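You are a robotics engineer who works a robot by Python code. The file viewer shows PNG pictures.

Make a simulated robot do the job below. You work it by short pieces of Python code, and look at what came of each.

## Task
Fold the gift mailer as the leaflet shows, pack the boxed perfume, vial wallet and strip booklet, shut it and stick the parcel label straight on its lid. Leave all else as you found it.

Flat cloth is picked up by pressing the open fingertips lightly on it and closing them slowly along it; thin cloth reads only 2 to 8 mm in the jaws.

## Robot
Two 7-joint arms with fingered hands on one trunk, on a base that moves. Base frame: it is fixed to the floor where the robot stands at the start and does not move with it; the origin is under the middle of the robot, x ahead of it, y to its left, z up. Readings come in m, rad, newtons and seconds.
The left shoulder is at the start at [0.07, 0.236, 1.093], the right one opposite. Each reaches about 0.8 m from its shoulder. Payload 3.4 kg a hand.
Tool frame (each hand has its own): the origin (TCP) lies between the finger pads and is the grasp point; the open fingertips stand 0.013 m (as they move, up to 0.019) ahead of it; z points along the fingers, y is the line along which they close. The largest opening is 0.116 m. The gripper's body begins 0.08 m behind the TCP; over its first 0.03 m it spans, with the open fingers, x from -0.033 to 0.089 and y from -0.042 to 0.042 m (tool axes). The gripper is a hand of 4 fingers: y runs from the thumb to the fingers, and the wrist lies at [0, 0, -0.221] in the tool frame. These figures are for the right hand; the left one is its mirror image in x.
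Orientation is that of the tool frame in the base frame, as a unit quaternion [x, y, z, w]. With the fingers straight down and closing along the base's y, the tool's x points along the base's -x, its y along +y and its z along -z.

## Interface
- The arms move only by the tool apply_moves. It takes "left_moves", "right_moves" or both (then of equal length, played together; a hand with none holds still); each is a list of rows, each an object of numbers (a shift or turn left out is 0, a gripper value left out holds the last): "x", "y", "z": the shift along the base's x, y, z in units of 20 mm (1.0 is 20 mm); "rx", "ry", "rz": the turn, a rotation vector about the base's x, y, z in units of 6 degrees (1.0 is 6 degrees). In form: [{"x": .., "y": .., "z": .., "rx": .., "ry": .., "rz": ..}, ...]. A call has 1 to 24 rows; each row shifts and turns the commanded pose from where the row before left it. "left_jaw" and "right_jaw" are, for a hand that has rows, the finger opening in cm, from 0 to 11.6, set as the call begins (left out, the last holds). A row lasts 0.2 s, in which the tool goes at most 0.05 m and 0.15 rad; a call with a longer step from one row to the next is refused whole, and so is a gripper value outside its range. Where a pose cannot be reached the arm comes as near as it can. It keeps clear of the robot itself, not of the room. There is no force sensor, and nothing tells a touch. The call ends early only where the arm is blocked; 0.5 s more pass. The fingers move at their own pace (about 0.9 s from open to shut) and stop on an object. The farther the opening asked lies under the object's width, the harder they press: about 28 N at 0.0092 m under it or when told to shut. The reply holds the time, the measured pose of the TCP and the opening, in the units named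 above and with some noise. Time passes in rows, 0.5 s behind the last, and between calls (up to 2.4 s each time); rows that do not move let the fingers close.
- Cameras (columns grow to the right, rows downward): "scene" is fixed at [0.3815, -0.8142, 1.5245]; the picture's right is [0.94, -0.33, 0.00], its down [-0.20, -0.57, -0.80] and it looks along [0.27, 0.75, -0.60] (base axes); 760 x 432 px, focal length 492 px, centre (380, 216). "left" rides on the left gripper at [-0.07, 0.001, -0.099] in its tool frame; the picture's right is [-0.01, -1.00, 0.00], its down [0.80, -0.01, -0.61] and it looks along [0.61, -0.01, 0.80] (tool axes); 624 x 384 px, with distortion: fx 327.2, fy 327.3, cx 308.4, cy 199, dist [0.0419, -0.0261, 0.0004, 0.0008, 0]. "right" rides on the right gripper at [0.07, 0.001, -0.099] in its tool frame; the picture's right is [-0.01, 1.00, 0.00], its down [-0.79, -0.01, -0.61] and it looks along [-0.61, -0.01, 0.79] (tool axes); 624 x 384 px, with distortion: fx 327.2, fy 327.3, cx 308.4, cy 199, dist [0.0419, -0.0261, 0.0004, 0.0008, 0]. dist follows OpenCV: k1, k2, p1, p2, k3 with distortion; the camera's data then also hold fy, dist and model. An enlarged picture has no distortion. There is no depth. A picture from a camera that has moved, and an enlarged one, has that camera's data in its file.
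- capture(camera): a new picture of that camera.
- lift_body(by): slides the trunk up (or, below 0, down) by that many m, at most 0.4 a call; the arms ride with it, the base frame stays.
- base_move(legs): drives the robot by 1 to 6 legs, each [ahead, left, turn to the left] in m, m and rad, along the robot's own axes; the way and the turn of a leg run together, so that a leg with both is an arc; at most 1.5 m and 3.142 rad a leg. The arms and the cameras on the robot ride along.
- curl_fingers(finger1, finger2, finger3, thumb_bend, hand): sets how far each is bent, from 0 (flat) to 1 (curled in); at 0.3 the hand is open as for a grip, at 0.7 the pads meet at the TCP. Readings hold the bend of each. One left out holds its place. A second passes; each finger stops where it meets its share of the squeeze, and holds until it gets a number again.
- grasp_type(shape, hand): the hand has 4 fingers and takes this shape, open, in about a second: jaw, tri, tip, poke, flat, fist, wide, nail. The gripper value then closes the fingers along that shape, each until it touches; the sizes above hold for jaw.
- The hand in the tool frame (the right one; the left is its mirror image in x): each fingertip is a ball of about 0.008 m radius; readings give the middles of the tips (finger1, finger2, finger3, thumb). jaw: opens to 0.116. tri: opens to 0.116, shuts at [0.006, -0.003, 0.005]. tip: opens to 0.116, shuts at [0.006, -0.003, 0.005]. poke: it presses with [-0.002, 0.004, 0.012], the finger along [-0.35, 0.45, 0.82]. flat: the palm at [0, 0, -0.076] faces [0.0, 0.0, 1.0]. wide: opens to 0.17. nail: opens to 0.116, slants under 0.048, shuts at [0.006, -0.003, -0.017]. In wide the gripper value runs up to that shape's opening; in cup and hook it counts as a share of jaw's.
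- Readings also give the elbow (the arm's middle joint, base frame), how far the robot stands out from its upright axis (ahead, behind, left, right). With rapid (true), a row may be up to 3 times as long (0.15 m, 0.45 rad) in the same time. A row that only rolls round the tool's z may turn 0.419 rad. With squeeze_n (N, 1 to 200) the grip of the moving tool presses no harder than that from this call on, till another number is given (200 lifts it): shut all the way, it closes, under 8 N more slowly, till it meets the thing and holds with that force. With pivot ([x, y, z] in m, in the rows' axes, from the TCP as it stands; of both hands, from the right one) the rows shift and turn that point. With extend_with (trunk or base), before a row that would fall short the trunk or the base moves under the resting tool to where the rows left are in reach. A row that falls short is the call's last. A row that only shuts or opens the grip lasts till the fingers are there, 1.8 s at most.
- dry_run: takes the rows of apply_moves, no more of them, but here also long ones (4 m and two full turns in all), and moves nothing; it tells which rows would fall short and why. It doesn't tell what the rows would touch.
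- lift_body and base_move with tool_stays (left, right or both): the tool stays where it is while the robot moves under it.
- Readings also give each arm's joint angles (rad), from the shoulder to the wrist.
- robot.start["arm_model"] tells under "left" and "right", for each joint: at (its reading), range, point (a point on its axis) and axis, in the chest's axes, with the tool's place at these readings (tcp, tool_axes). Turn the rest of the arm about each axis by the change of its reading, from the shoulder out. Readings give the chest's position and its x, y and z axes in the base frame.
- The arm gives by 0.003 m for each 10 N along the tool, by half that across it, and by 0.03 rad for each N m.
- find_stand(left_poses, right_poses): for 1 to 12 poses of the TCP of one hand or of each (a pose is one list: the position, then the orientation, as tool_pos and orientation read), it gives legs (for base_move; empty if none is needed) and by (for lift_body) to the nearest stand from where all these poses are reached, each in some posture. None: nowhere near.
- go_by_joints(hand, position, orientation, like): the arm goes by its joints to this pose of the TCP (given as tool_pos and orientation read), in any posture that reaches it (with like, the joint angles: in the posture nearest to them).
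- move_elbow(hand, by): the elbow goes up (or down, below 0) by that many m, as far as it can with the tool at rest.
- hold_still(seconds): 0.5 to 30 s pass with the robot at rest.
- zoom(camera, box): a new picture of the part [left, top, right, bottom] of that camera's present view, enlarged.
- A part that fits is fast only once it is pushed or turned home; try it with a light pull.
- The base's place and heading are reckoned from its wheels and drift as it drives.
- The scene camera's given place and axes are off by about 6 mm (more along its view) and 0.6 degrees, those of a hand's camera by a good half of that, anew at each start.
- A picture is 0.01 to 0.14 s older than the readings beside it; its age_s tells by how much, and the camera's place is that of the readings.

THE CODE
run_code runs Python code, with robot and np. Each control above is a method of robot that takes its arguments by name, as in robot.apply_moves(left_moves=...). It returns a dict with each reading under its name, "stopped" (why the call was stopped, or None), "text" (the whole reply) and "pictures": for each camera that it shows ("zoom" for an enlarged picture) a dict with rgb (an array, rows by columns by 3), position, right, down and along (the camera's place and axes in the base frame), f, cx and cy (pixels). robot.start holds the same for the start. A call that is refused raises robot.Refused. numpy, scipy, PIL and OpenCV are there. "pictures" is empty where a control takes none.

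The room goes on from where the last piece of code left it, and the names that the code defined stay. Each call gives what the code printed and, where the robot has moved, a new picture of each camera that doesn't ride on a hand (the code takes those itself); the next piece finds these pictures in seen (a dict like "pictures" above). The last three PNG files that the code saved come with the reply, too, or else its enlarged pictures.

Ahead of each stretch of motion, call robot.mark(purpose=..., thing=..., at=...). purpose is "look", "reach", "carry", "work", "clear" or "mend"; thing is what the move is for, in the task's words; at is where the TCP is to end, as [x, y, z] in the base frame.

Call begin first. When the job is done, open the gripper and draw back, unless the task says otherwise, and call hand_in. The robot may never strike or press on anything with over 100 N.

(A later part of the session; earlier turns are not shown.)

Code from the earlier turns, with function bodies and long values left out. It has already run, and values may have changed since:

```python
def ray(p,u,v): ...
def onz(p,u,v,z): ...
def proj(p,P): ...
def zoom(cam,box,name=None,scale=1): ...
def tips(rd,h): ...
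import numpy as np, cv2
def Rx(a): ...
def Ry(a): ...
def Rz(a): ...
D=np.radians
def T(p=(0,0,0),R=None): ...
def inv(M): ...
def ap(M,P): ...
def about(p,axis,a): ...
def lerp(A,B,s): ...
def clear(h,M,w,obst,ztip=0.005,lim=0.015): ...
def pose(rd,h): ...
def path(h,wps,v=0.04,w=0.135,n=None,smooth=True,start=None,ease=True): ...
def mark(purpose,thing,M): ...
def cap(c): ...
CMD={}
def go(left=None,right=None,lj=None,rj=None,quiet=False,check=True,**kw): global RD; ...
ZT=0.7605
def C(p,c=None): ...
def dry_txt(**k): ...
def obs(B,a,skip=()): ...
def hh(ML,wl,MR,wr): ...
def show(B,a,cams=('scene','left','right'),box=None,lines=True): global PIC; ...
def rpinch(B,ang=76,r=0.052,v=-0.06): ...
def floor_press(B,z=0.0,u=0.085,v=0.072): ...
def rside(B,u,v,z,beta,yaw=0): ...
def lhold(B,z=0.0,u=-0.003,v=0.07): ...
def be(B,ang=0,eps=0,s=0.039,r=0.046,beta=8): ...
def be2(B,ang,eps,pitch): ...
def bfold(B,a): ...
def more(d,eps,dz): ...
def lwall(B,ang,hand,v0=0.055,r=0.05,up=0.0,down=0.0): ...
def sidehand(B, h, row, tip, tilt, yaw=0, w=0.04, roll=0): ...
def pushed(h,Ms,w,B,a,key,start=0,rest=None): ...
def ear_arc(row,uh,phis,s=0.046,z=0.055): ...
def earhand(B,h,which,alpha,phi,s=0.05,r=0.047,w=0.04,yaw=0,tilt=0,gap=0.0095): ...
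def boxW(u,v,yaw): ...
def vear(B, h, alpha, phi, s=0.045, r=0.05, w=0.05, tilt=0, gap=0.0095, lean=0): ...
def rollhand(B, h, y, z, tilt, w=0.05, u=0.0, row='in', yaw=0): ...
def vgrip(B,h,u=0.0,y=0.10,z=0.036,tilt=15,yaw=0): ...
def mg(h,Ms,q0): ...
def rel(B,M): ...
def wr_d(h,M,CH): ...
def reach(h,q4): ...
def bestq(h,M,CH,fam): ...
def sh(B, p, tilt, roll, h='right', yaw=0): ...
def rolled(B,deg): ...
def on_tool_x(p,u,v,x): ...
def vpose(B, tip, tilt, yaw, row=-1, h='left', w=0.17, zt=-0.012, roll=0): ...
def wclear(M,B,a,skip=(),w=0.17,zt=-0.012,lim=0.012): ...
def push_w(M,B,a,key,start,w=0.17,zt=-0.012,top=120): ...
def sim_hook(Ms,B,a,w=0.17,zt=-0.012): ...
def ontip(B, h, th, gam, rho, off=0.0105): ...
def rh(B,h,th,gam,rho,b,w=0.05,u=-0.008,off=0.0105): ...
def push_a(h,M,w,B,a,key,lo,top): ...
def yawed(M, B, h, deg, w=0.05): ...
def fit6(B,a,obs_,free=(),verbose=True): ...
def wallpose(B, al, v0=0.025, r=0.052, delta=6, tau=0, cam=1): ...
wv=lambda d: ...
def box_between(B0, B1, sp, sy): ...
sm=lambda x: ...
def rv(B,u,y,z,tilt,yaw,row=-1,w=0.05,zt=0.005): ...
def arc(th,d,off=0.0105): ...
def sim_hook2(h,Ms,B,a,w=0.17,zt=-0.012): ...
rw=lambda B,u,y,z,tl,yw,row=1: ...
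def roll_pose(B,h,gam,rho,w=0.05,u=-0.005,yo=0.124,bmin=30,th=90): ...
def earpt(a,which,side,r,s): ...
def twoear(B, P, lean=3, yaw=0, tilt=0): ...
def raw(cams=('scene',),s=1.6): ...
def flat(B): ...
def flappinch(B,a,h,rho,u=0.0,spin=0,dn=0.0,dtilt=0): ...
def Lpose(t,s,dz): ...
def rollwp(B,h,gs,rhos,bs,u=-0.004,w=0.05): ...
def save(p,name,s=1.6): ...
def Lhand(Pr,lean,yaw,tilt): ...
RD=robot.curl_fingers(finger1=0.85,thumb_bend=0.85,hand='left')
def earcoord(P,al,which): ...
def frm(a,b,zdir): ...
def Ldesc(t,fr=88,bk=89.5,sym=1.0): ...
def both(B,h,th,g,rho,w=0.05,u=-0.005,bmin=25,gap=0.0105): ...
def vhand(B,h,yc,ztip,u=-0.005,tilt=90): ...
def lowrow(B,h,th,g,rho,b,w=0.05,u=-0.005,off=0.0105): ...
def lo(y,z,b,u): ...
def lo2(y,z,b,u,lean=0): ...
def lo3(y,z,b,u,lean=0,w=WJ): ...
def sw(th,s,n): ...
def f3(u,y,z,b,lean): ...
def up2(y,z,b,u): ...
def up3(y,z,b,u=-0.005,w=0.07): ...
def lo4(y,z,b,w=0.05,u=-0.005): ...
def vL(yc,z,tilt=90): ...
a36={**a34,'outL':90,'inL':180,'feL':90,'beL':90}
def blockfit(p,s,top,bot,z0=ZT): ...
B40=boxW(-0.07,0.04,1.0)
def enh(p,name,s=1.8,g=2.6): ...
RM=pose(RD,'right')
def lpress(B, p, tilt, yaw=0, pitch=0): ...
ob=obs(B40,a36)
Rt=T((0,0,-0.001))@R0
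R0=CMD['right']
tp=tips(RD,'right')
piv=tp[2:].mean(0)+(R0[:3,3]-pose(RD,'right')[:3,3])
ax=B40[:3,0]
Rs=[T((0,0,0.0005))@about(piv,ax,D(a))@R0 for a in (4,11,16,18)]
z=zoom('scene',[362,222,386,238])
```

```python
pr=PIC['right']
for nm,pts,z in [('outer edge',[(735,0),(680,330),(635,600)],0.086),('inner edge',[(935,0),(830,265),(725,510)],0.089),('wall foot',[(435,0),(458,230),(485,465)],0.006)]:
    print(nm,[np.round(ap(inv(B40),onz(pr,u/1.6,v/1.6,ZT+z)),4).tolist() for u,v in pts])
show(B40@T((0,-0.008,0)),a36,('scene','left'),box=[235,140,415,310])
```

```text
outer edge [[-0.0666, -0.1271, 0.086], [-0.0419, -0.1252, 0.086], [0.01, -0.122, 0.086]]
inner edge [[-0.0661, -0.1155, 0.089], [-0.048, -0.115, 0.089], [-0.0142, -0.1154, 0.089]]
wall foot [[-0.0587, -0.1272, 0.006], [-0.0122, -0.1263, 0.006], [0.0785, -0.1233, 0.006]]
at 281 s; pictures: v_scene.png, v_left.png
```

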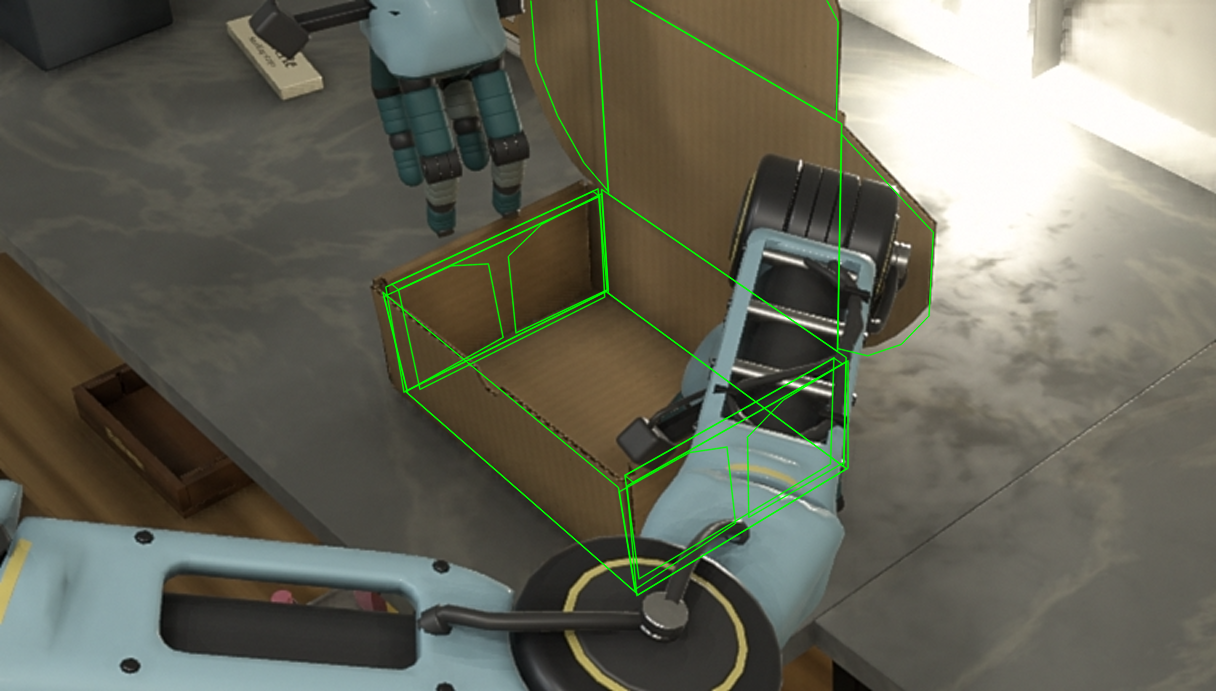

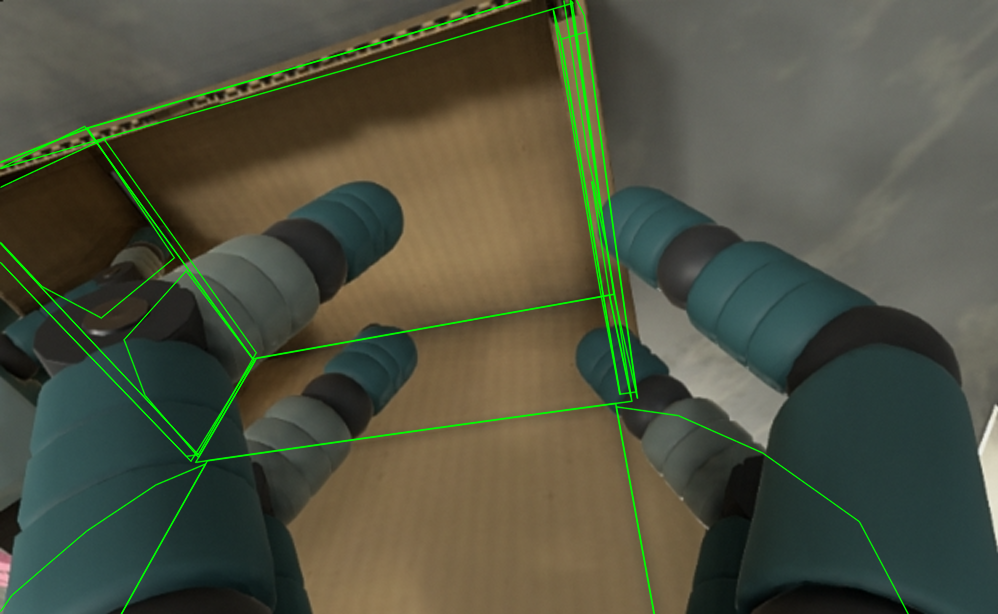

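```python
R0=CMD['right']
Rt=wv((0,0,-0.0072))@R0
mark('work','gift mailer',Rt)
r=go(right=[lerp(R0,Rt,0.6),Rt,Rt])
print(np.round(ap(inv(B40),tips(RD,'right')),4),RD['right_bend'])
z=zoom('left',[52,84,124,132]); enh(z,'z_a.png')
show(B40,a36,('right',),lines=False)
```

```text
right pos [ 0.598  -0.0444  0.7763] err mm [2.3 0.  1.2] deg [ 0.  -0.3 -0.1] w 0.0167 q [ 1.18  0.48 -1.34  1.41  1.45 -1.34 -0.87]
t 281.6 stopped None chest z 1.0975
[[-0.0224 -0.1099  0.0168]
 [ 0.0162 -0.1078  0.0164]
 [ 0.0153 -0.1301  0.0094]
 [-0.0229 -0.1309  0.0085]] [0.7, 0.69, 0.68, 0.64]
at 282 s; pictures: scene, z_a.png, v_right.png
```

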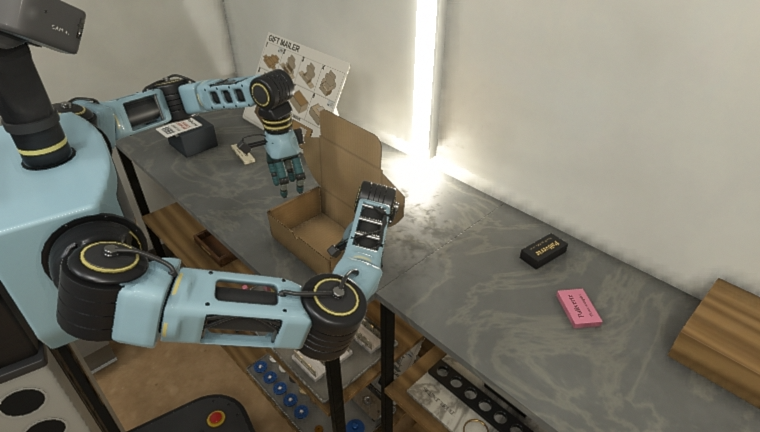

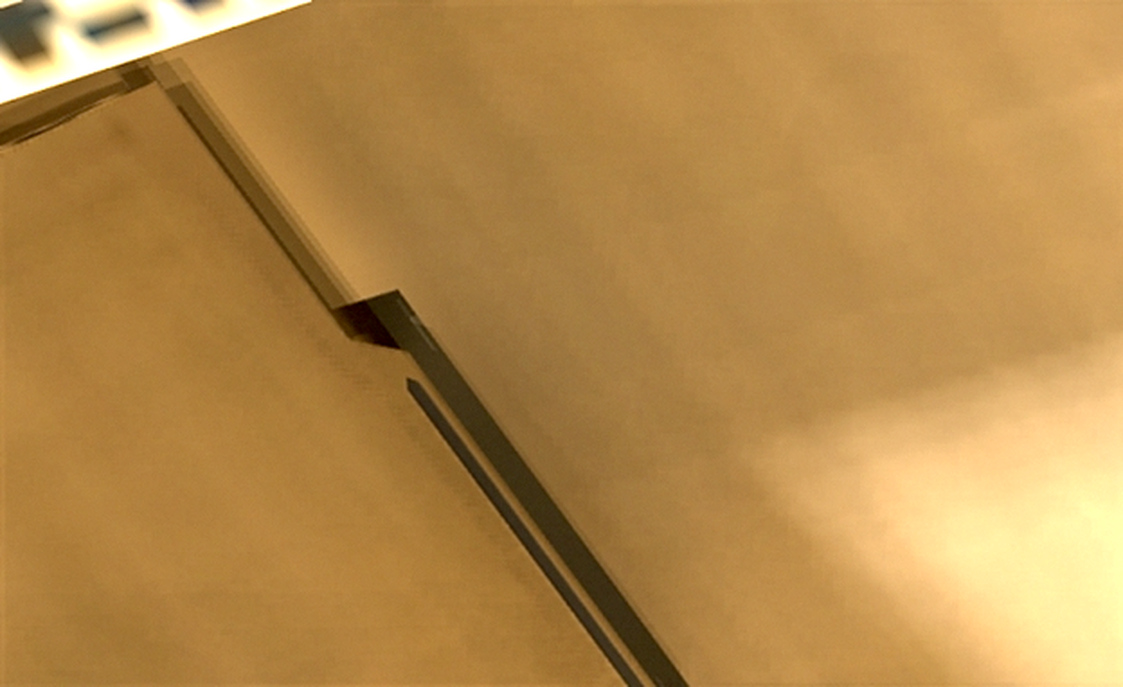

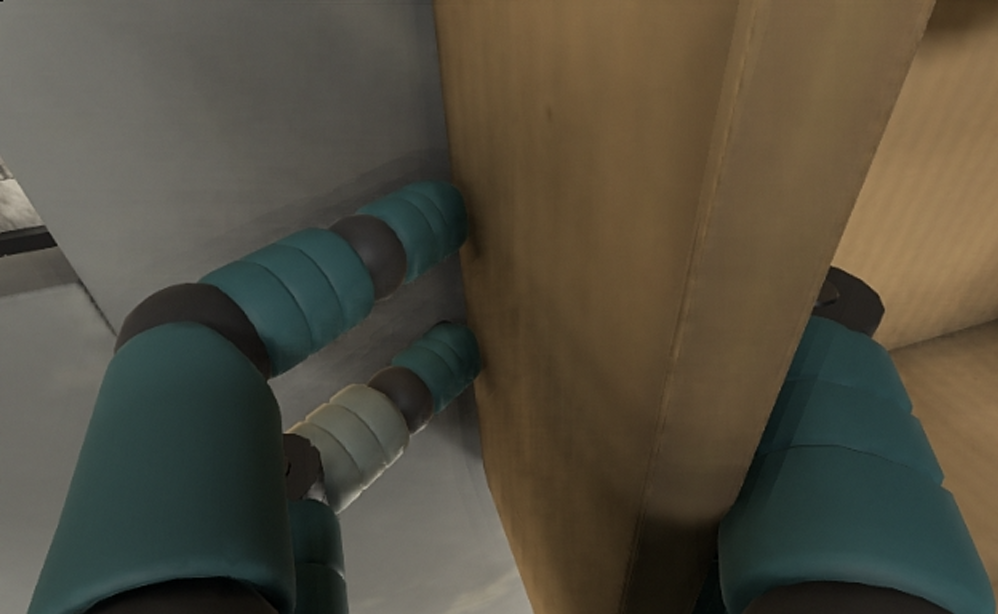

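```python
B42=B40@T((-0.001,-0.009,0),Rz(D(1.0)))
ob=obs(B42,a36)
RM=pose(RD,'right')
best=[]
for tilt in (40,46,52,58):
  for yaw in (-6,0,6):
    for pitch in (0,8):
      for u in (-0.055,-0.061):
        M=lpress(B40,(u,-0.1165,0.0925),tilt,yaw,pitch)
        M2=T((0,0,-0.006))@M; M1=T((0,0,0.006))@M
        c=[x for x in clear('left',M2,0.0,ob,ztip=0.002,lim=0.02) if x[0] not in('feR','outR','spR','inR')]
        print(tilt,yaw,pitch,u,hh(M1,0.0,RM,0.006),hh(M2,0.0,RM,0.006),c)
```

```text
40 -6 0 -0.055 (7, 'f-1+1_2', 'cam') (7, 'f-1+1_1', 'cam') [('front', 'f-1-1_1', 6)]
40 -6 0 -0.061 (5, 'f+1+1_2', 'cam') (6, 'f+1+1_1', 'cam') [('front', 'f+1-1_2', 9)]
40 -6 8 -0.055 (5, 'f+1+1_1', 'body') (2, 'f+1+1_0', 'body') [('front', 'f-1-1_1', 7)]
40 -6 8 -0.061 (6, 'f+1+1_2', 'cam') (6, 'f+1+1_1', 'cam') [('front', 'f+1-1_2', 9)]
40 0 0 -0.055 (3, 'f-1+1_2', 'cam') (3, 'f-1+1_1', 'cam') [('front', 'f-1-1_2', 7)]
40 0 0 -0.061 (6, 'f+1+1_1', 'cam') (6, 'f+1+1_1', 'cam') [('front', 'f+1-1_2', 9)]
40 0 8 -0.055 (4, 'f+1+1_1', 'body') (1, 'f+1+1_0', 'body') [('front', 'f-1-1_2', 9)]
40 0 8 -0.061 (6, 'f+1+1_1', 'cam') (7, 'f+1+1_1', 'cam') [('front', 'f+1-1_2', 9)]
40 6 0 -0.055 (-1, 'f-1+1_2', 'cam') (-1, 'f-1+1_1', 'cam') [('front', 'f-1-1_2', 7)]
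40 6 0 -0.061 (2, 'f-1+1_2', 'cam') (3, 'f-1+1_1', 'cam') [('front', 'f+1-1_1', 9)]
40 6 8 -0.055 (1, 'f-1+1_2', 'cam') (0, 'f+1+1_0', 'body') [('front', 'f-1-1_2', 9)]
40 6 8 -0.061 (5, 'f-1+1_2', 'cam') (4, 'f-1+1_1', 'cam') [('front', 'f+1-1_2', 9)]
46 -6 0 -0.055 (8, 'f-1+1_2', 'cam') (8, 'f+1+1_1', 'body') [('front', 'f-1-1_0', 3)]
46 -6 0 -0.061 (7, 'f+1+1_2', 'cam') (8, 'f+1+1_1', 'cam') [('front', 'f-1-1_0', 6)]
46 -6 8 -0.055 (5, 'f+1+1_1', 'body') (3, 'f+1+1_0', 'body') [('front', 'f-1-1_0', 4)]
46 -6 8 -0.061 (7, 'f+1+1_2', 'cam') (9, 'f+1+1_0', 'body') [('front', 'f-1-1_0', 6)]
46 0 0 -0.055 (4, 'f-1+1_2', 'cam') (6, 'f-1+1_1', 'cam') [('front', 'f-1-1_0', 6)]
46 0 0 -0.061 (7, 'f+1+1_2', 'cam') (9, 'f+1+1_1', 'cam') [('front', 'f+1-1_2', 9)]
46 0 8 -0.055 (5, 'f+1+1_1', 'body') (3, 'f+1+1_0', 'body') [('front', 'f-1-1_0', 6)]
46 0 8 -0.061 (8, 'f+1+1_2', 'cam') (9, 'f+1+1_0', 'body') [('front', 'f-1-1_0', 9)]
46 6 0 -0.055 (0, 'f-1+1_2', 'cam') (2, 'f-1+1_1', 'cam') [('front', 'f-1-1_2', 7)]
46 6 0 -0.061 (4, 'f-1+1_2', 'cam') (5, 'f-1+1_1', 'cam') [('front', 'f+1-1_0', 5)]
46 6 8 -0.055 (3, 'f-1+1_2', 'cam') (3, 'f+1+1_0', 'body') [('front', 'f-1-1_0', 8)]
46 6 8 -0.061 (6, 'f-1+1_2', 'cam') (7, 'f-1+1_1', 'cam') [('front', 'f+1-1_2', 9)]
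52 -6 0 -0.055 (8, 'f+1+1_1', 'body') (8, 'f+1+1_1', 'body') [('front', 'f-1-1_0', -2)]
52 -6 0 -0.061 (8, 'f+1+1_2', 'cam') (11, 'f+1+1_1', 'cam') [('front', 'f-1-1_0', 3)]
52 -6 8 -0.055 (6, 'f+1+1_1', 'body') (5, 'f+1+1_1', 'body') [('front', 'f-1-1_0', -2)]
52 -6 8 -0.061 (8, 'f+1+1_2', 'cam') (11, 'f+1+1_0', 'body') [('front', 'f-1-1_0', 0)]
52 0 0 -0.055 (6, 'f-1+1_2', 'cam') (8, 'f+1+1_1', 'body') [('front', 'f-1-1_0', 3)]
52 0 0 -0.061 (9, 'f+1+1_2', 'cam') (11, 'f+1+1_1', 'cam') [('front', 'f+1-1_0', 7)]
52 0 8 -0.055 (6, 'f+1+1_1', 'body') (5, 'f+1+1_1', 'body') [('front', 'f-1-1_0', 0)]
52 0 8 -0.061 (8, 'f+1+1_2', 'cam') (11, 'f+1+1_1', 'body') [('front', 'f-1-1_0', 5)]
52 6 0 -0.055 (2, 'f-1+1_2', 'cam') (4, 'f-1+1_1', 'cam') [('front', 'f-1-1_2', 7)]
52 6 0 -0.061 (5, 'f-1+1_2', 'cam') (7, 'f-1+1_1', 'cam') [('front', 'f+1-1_0', 2)]
52 6 8 -0.055 (4, 'f-1+1_2', 'cam') (5, 'f+1+1_1', 'body') [('front', 'f-1-1_0', 4)]
52 6 8 -0.061 (8, 'f-1+1_2', 'cam') (10, 'f-1+1_2', 'cam') [('front', 'f+1-1_0', 7)]
58 -6 0 -0.055 (9, 'f+1+1_1', 'body') (8, 'f+1+1_1', 'body') [('front', 'f-1-1_0', -4)]
58 -6 0 -0.061 (9, 'f+1+1_2', 'cam') (13, 'f+1+1_2', 'cam') [('front', 'f-1-1_0', 2)]
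58 -6 8 -0.055 (7, 'f+1+1_1', 'body') (6, 'f+1+1_1', 'body') [('front', 'f-1-1_0', -7)]
58 -6 8 -0.061 (8, 'f+1+1_2', 'cam') (12, 'f+1+1_1', 'body') [('front', 'f-1-1_0', -4)]
58 0 0 -0.055 (6, 'f-1+1_2', 'cam') (8, 'f+1+1_1', 'body') [('front', 'f-1-1_0', 2)]
58 0 0 -0.061 (9, 'f+1+1_2', 'cam') (13, 'f+1+1_2', 'cam') [('front', 'f+1-1_0', 6)]
58 0 8 -0.055 (7, 'f+1+1_1', 'body') (6, 'f+1+1_1', 'body') [('front', 'f-1-1_0', -4)]
58 0 8 -0.061 (9, 'f+1+1_2', 'cam') (12, 'f+1+1_1', 'body') [('front', 'f-1-1_0', 2)]
58 6 0 -0.055 (2, 'f-1+1_2', 'cam') (7, 'f-1+1_2', 'cam') [('front', 'f-1-1_1', 6)]
58 6 0 -0.061 (6, 'f-1+1_2', 'cam') (10, 'f-1+1_2', 'cam') [('front', 'f+1-1_0', 1)]
58 6 8 -0.055 (6, 'f-1+1_2', 'cam') (6, 'f+1+1_1', 'body') [('front', 'f-1-1_0', 2)]
58 6 8 -0.061 (9, 'f-1+1_2', 'cam') (12, 'f+1+1_1', 'body') [('front', 'f+1-1_0', 6)]
at 282 s; pictures: none, as the robot has not moved
```

```python
LP=lpress(B40,(-0.060,-0.1165,0.0925),49,0,2)
dB=lambda d: T(B40[:3,:3]@np.array(d,float))
LPpre=dB((0,0.022,0.008))@LP
Lmid=lerp(CMD['left'],dB((0,0.05,0.03))@LP,0.6)
P1=path('left',[Lmid,LPpre],v=0.035,w=0.135)
P2=[dB((0,0.008,0.005))@LP,dB((0,0.0,0.002))@LP,LP,dB((0,0,-0.006))@LP]
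print(len(P1)); print(mg('left',P1+P2,np.array(RD['left_joint angles']))[0])
for M in P1: print(hh(M,0.0,RM,0.006),clear('left',M,0.02,ob,lim=0.02))
print(dry_txt(left=P1+P2))
```

```text
8
['j6:0.49', 'j6:0.57', 'j4:0.56', 'j4:0.54', 'j4:0.52', 'j4:0.52', 'j4:0.53', 'j4:0.54', 'j4:0.58', 'j4:0.60', 'j4:0.60', 'j4:0.61']
(144, 'f+1+1_0', 'body') []
(132, 'f+1+1_0', 'body') []
(116, 'f+1+1_2', 'f+1+1_0') []
(95, 'f+1+1_2', 'body') []
(71, 'f+1+1_2', 'body') []
(45, 'f+1+1_2', 'body') []
(23, 'f+1+1_2', 'body') [('front', 'f-1-1_2', 16)]
(16, 'f+1+1_2', 'body') [('front', 'f+1-1_2', 12)]
every row is in reach
at 282 s; pictures: scene
```

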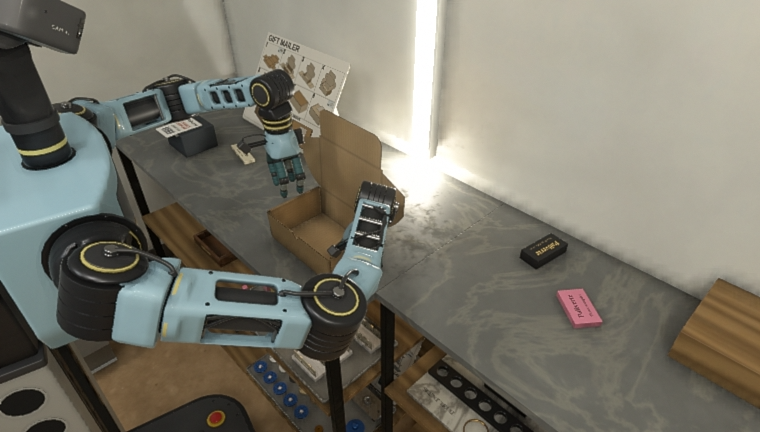

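```python
mark('reach','gift mailer',LP)
r=go(left=P1,lj=0.0,squeeze_n=28)
print(np.round(ap(inv(B40),tips(RD,'left')),4))
show(B42,a36,('left','right'),lines=False)
z=zoom('scene',[310,225,380,275]); save(z,'z_a.png',1.8)
```

```text
left pos [ 0.5185 -0.053   0.8694] err mm [-1.3 -0.7  1.4] deg [-0.5 -0.1  0. ] w 0.0 q [ 0.88  0.66 -1.07  1.98  1.38 -0.98 -0.34]
t 283.8 stopped None chest z 1.0954
[[-0.0992 -0.1034  0.1093]
 [-0.0615 -0.1053  0.1084]
 [-0.0615 -0.0983  0.1013]
 [-0.0984 -0.0962  0.1026]]
at 284 s; pictures: scene, v_left.png, v_right.png, z_a.png
```

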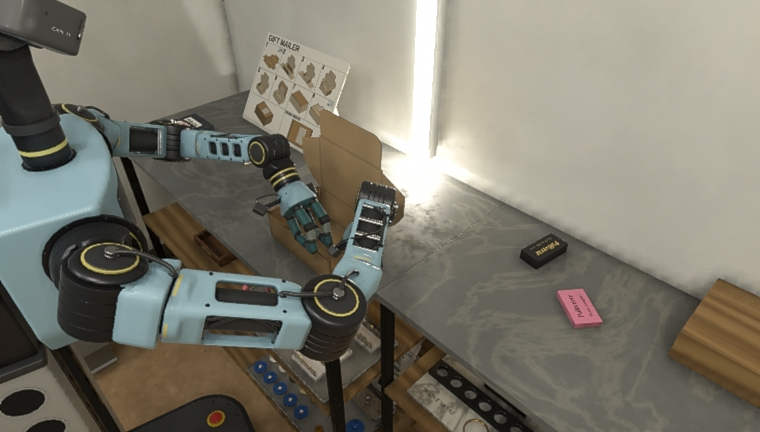

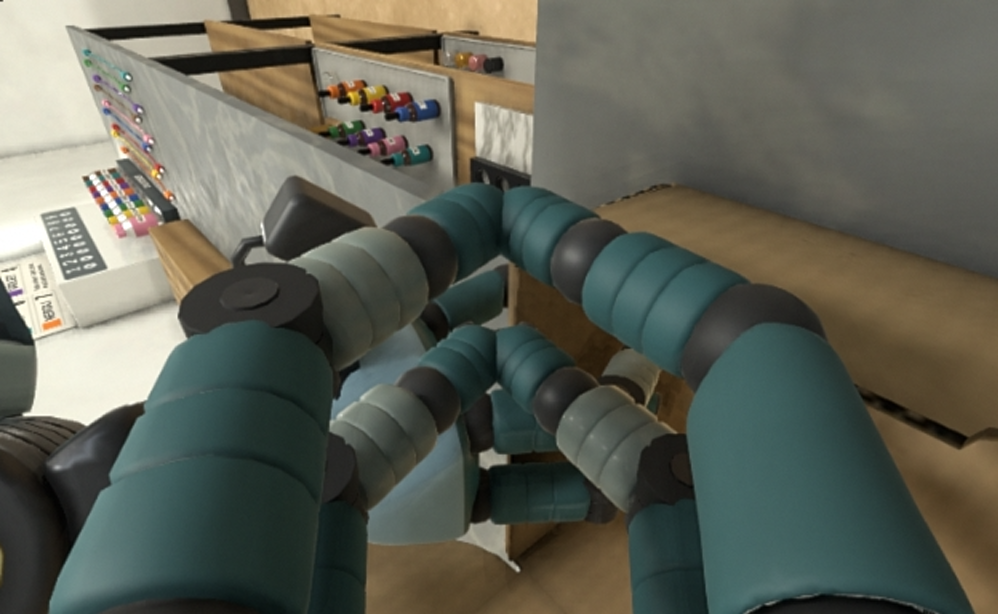

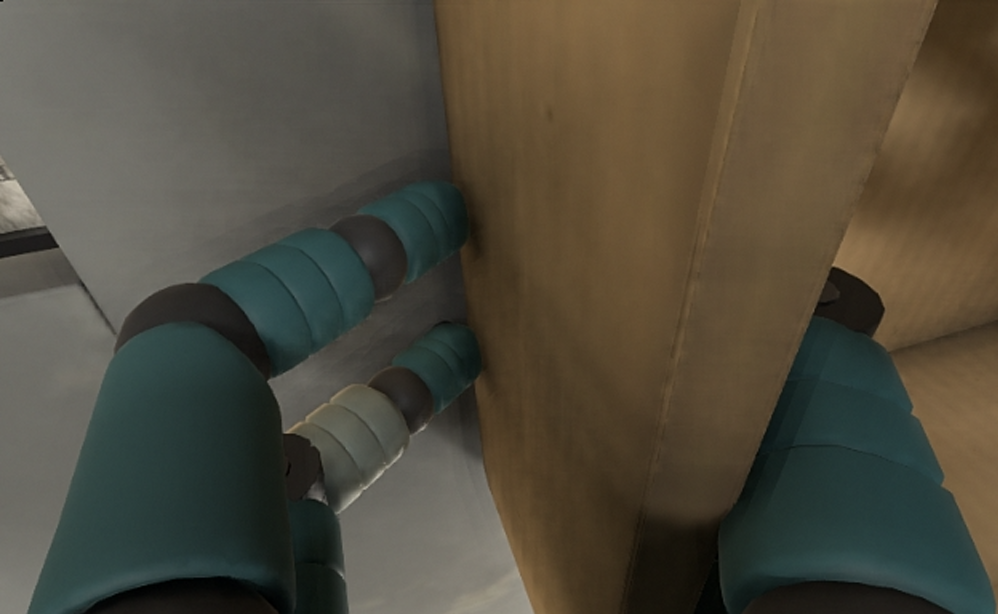

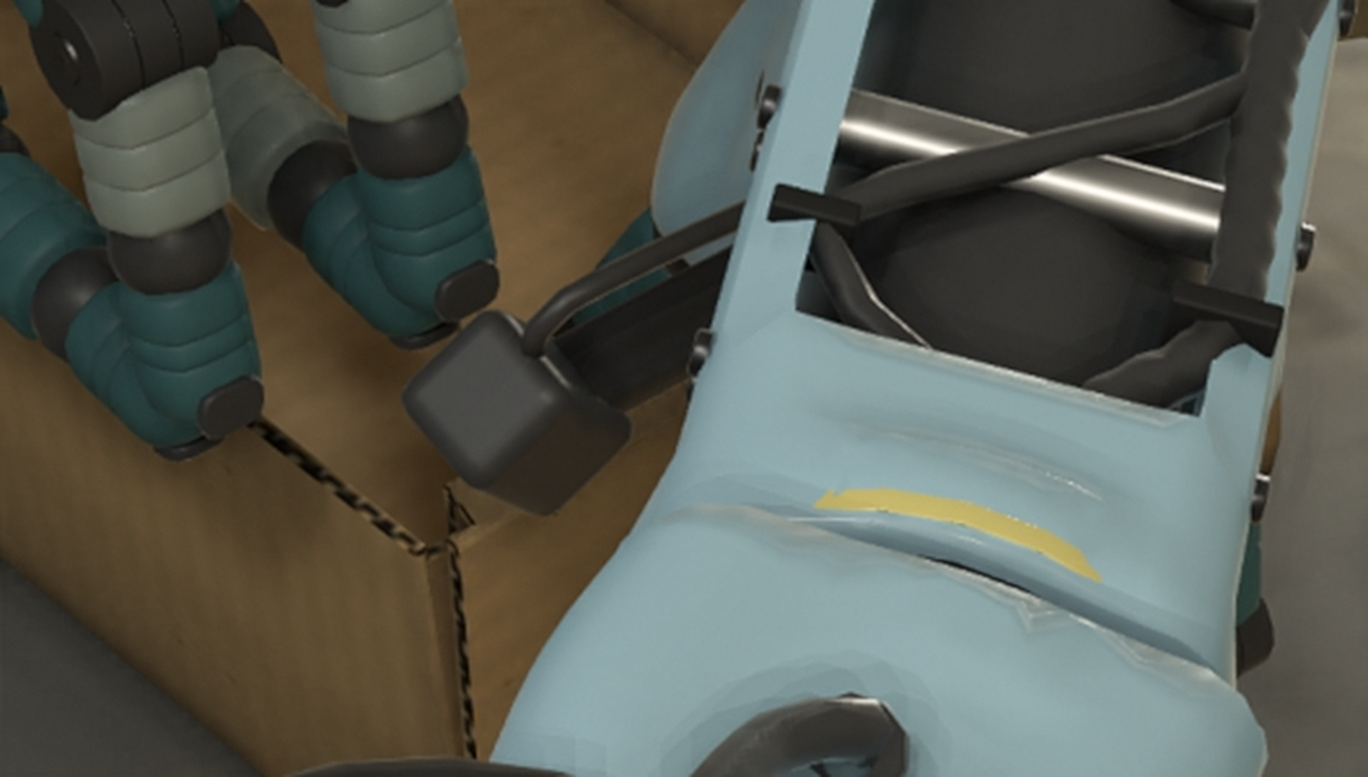

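```python
zc=C(z,'scene'); pl=PIC['left']; pr=PIC['right']
def onv(p,u,v,vv,B=B40):
    o,d=ray(p,u,v); o=ap(inv(B),o); d=B[:3,:3].T@d; return o+d*(vv-o[1])/d[1]
for vv in (-0.114,-0.117,-0.120):
    print(vv,'scene',np.round(onv(zc,447/1.8,487/1.8,vv),4),'left',np.round(onv(pl,508/1.6,268/1.6,vv),4),np.round(onv(pl,508/1.6,550/1.6,vv),4),'right',np.round(onv(pr,935/1.6,0,vv),4),np.round(onv(pr,830/1.6,265/1.6,vv),4))
tp=tips(RD,'left')
print(np.round(proj(zc,tp)*1.8)); print(np.round(proj(pl,tp)*1.6))
z2=zoom('left',[280,130,400,210]); enh(z2,'z_b.png')
```

```text
-0.114 scene [-0.0687 -0.114   0.0784] left [-0.0763 -0.114   0.0903] [ 0.0597 -0.114   0.0849] right [-0.0672 -0.114   0.0823] [-0.0489 -0.114   0.0828]
-0.117 scene [-0.0707 -0.117   0.0816] left [-0.074  -0.117   0.0875] [ 0.0667 -0.117   0.0819] right [-0.0676 -0.117   0.0846] [-0.0509 -0.117   0.085 ]
-0.12 scene [-0.0727 -0.12    0.0848] left [-0.0717 -0.12    0.0848] [ 0.0736 -0.12    0.0789] right [-0.068  -0.12    0.0868] [-0.0528 -0.12    0.0872]
[[195. 374.]
 [436. 261.]
 [408. 277.]
 [172. 384.]]
[[477. 220.]
 [476. 356.]
 [515. 358.]
 [525. 226.]]
at 284 s; pictures: z_b.png
```

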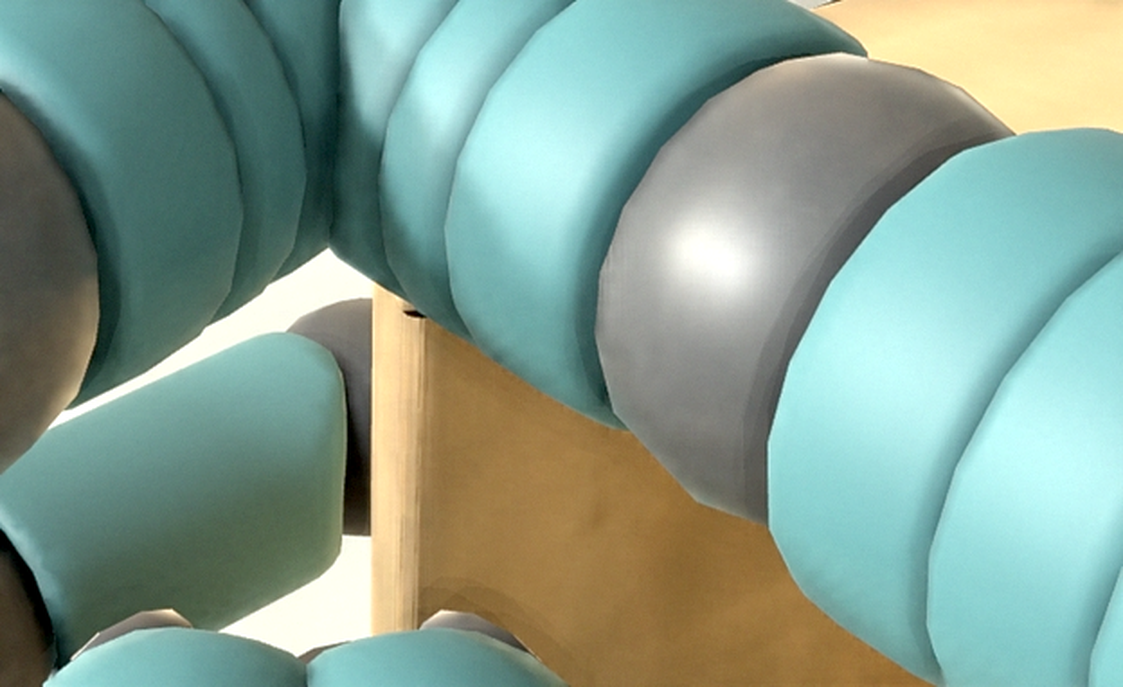

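```python
L0=CMD['left']
Ms=[dB((0,-0.012,-0.003))@L0,dB((0.0005,-0.0195,-0.0055))@L0,dB((0.0005,-0.020,-0.009))@L0,dB((0.0005,-0.020,-0.013))@L0]
print([hh(M,0.0,pose(RD,'right'),0.006) for M in Ms])
mark('work','gift mailer',Ms[-1])
r=go(left=Ms)
print(np.round(ap(inv(B40),tips(RD,'left')),4))
show(B42,a36,('left','right'),lines=False)
z=zoom('scene',[320,238,366,268]); save(z,'z_a.png',1.8)
```

```text
[(14, 'f+1+1_2', 'body'), (11, 'f-1+1_2', 'cam'), (11, 'f-1+1_2', 'cam'), (11, 'f-1+1_1', 'cam')]
left pos [ 0.5279 -0.0725  0.8575] err mm [ 0.1 -1.9  2.5] deg [-0.6 -0.5  0.1] w 0.0 q [ 0.87  0.6  -1.1   1.93  1.32 -0.96 -0.33]
t 285.2 stopped None chest z 1.0955
[[-0.0979 -0.125   0.0973]
 [-0.0603 -0.1269  0.0966]
 [-0.06   -0.1195  0.0906]
 [-0.0971 -0.1176  0.0926]]
at 285 s; pictures: scene, v_left.png, v_right.png, z_a.png
```

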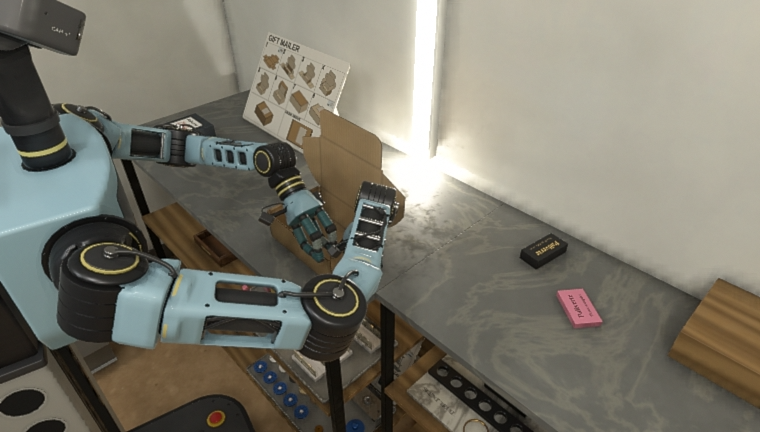

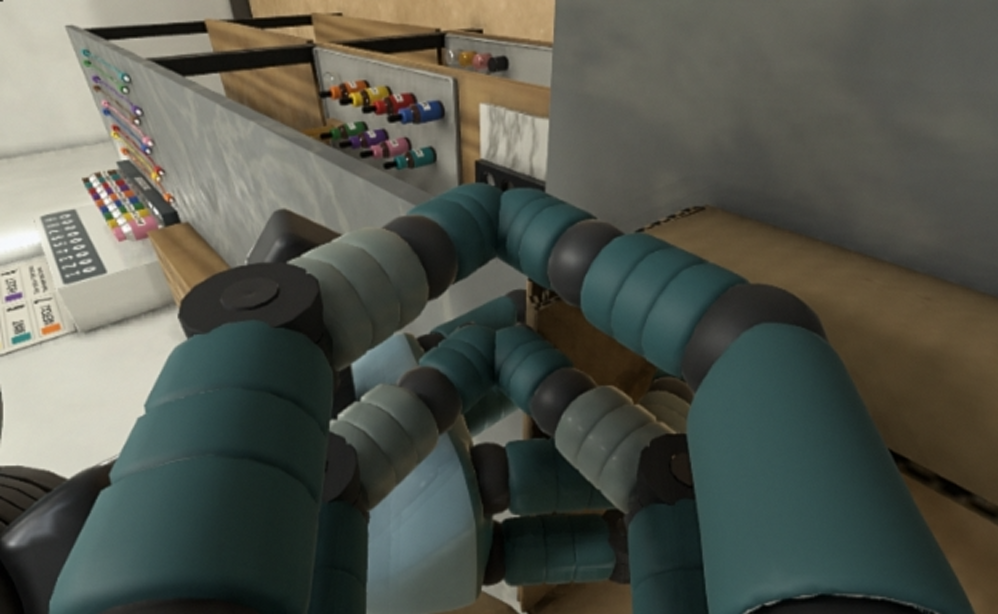

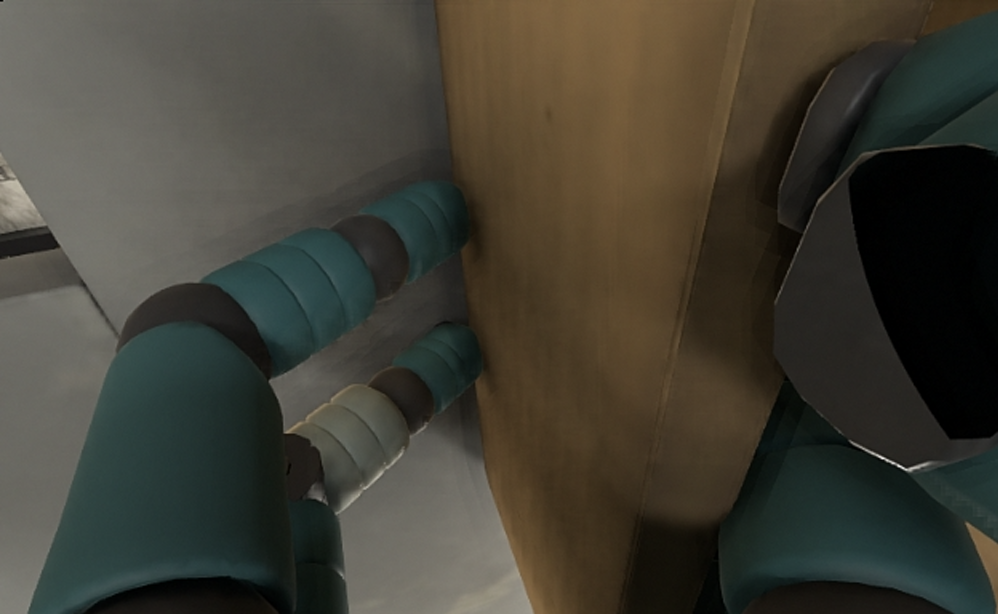

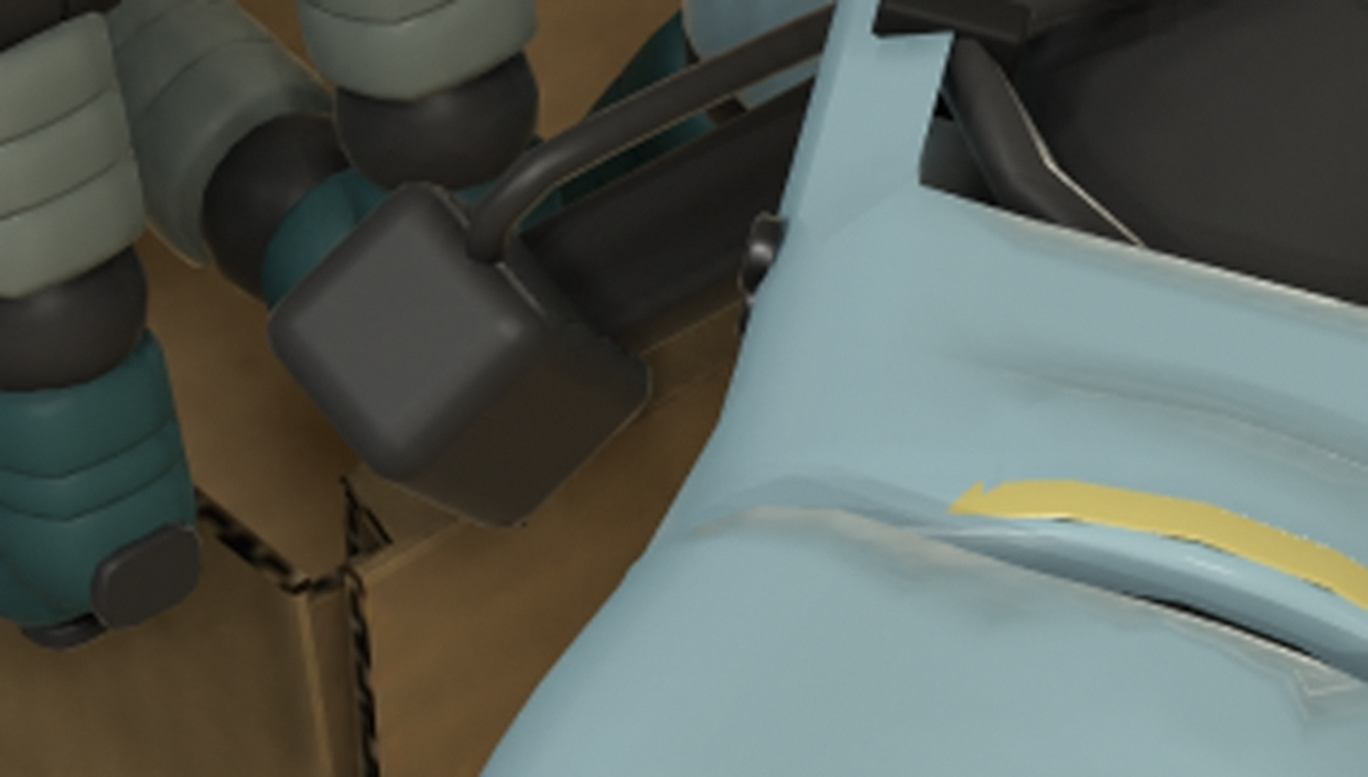

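```python
L0=CMD['left']
r=go(left=[dB((0,0.001,-0.0035))@L0])
print(np.round(ap(inv(B40),tips(RD,'left')),4))
print(np.round(ap(inv(B40),tips(RD,'right')),4))
show(B42,a36,('right',),lines=False)
z=zoom('scene',[320,238,366,268]); save(z,'z_a.png',1.8)
z2=zoom('left',[300,160,390,220]); enh(z2,'z_b.png')
```

```text
left pos [ 0.5275 -0.0716  0.8565] err mm [ 0.  -1.9  5. ] deg [-0.8 -0.6  0.1] w 0.0 q [ 0.87  0.6  -1.1   1.93  1.32 -0.95 -0.34]
t 285.9 stopped None chest z 1.0934
[[-0.098  -0.1241  0.0964]
 [-0.0605 -0.1265  0.0973]
 [-0.0607 -0.1185  0.0909]
 [-0.0972 -0.1167  0.0916]]
[[-0.0228 -0.1112  0.0168]
 [ 0.0147 -0.1102  0.0175]
 [ 0.0149 -0.1312  0.0092]
 [-0.0231 -0.1329  0.0098]]
at 286 s; pictures: scene, v_right.png, z_a.png, z_b.png
```

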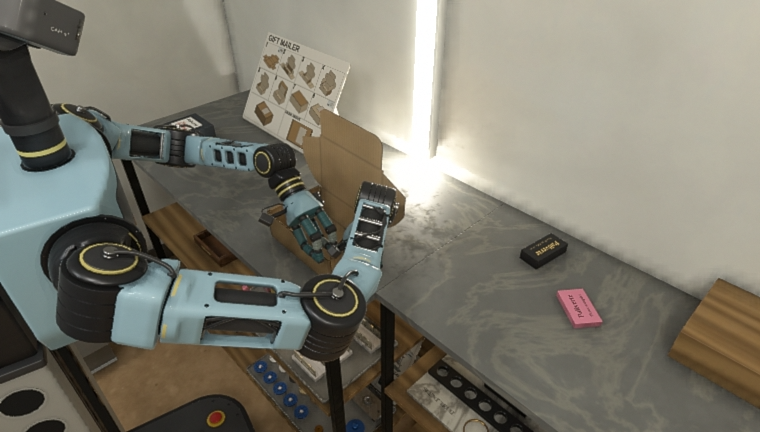

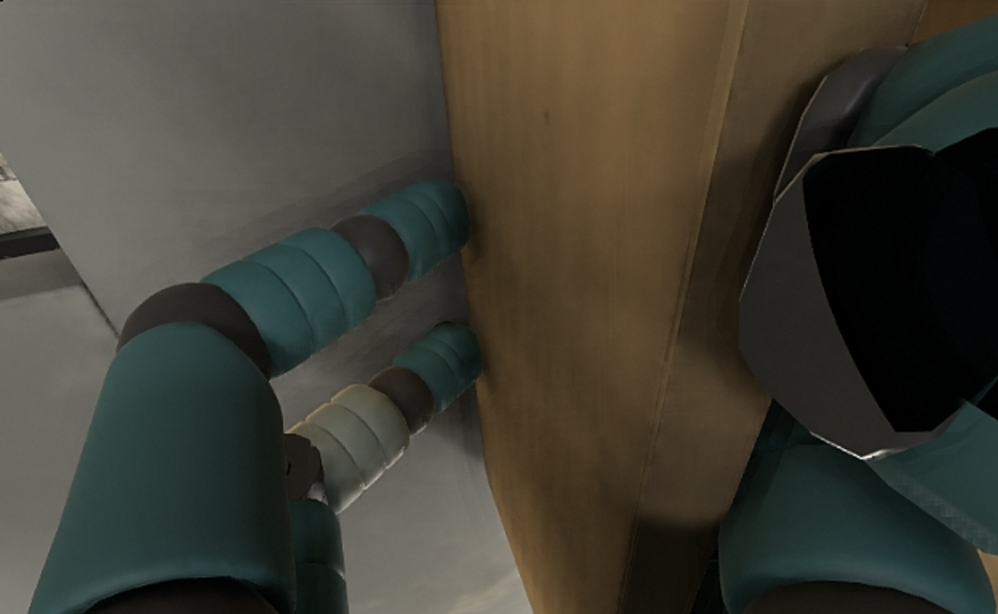

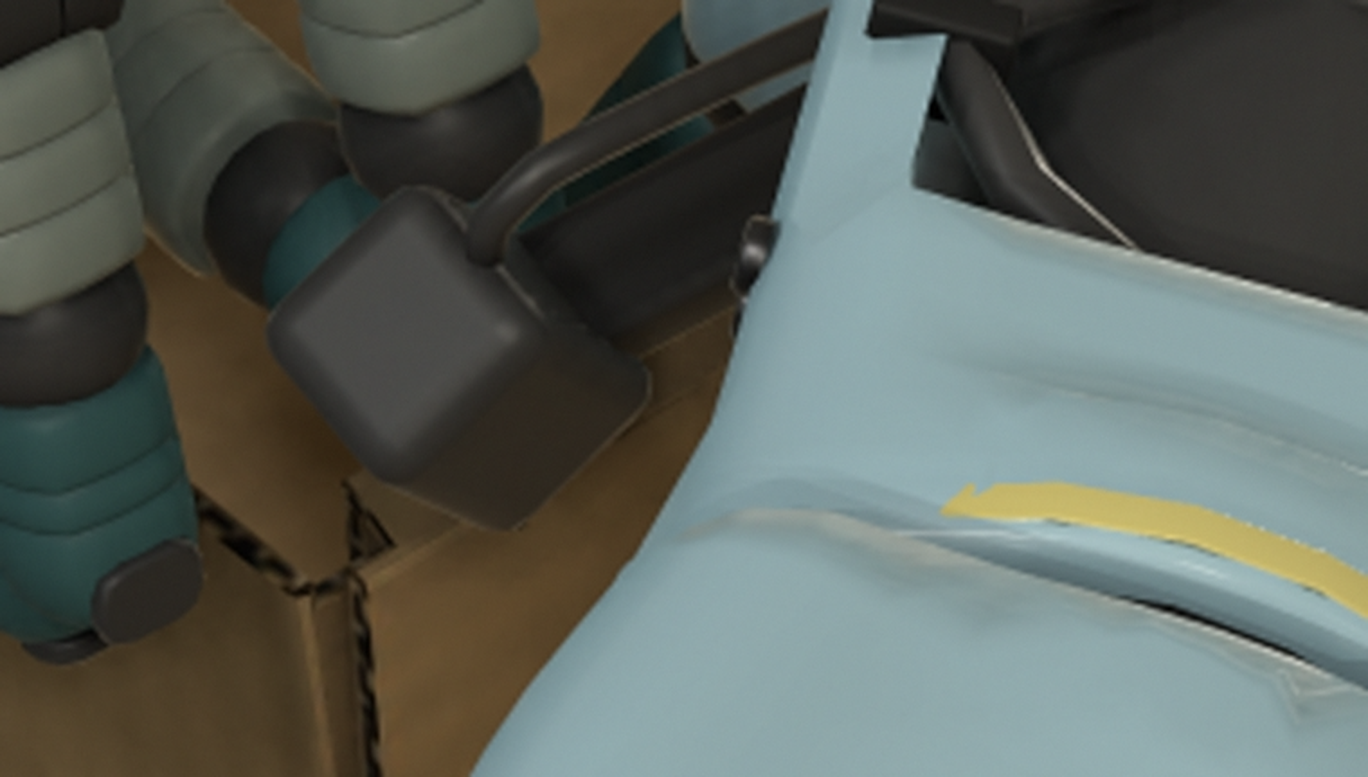

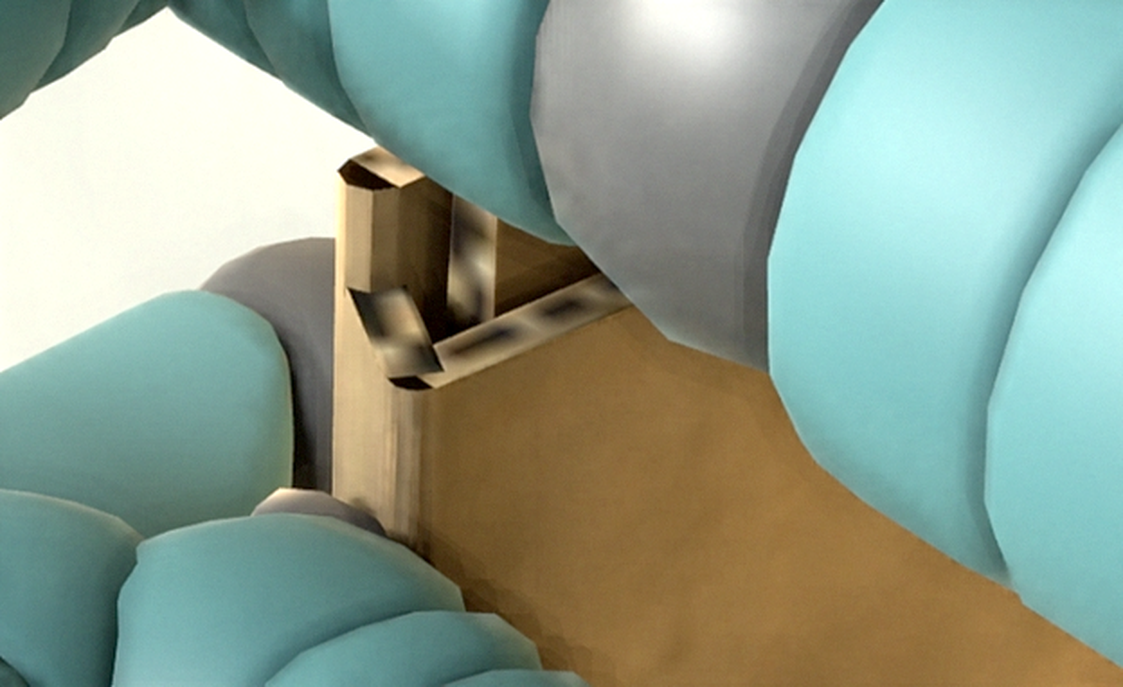

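```python
r=go(right=[CMD['right']]*3,rj=0.0,squeeze_n=2)
print(np.round(ap(inv(B40),tips(RD,'left')),4), np.round((pose(RD,'left')-CMD['left'])[:3,3],4))
print(np.round(ap(inv(B40),tips(RD,'right')),4))
show(B42,a36,('right',),lines=False)
z2=zoom('left',[300,160,390,220]); enh(z2,'z_b.png')
```

```text
right pos [ 0.597  -0.0444  0.7766] err mm [1.3 0.  1.5] deg [ 0.2 -0.1 -0.1] w 0.0179 q [ 1.18  0.47 -1.34  1.4   1.46 -1.35 -0.87]
t 287.1 stopped None chest z 1.0953
[[-0.098  -0.1237  0.0963]
 [-0.0605 -0.1262  0.0973]
 [-0.0607 -0.1182  0.091 ]
 [-0.0971 -0.1163  0.0916]] [-0.0001 -0.0016  0.005 ]
[[-0.0229 -0.1052  0.0168]
 [ 0.0154 -0.1034  0.0169]
 [ 0.0139 -0.1317  0.0095]
 [-0.0243 -0.1326  0.0087]]
at 287 s; pictures: scene, v_right.png, z_b.png
```

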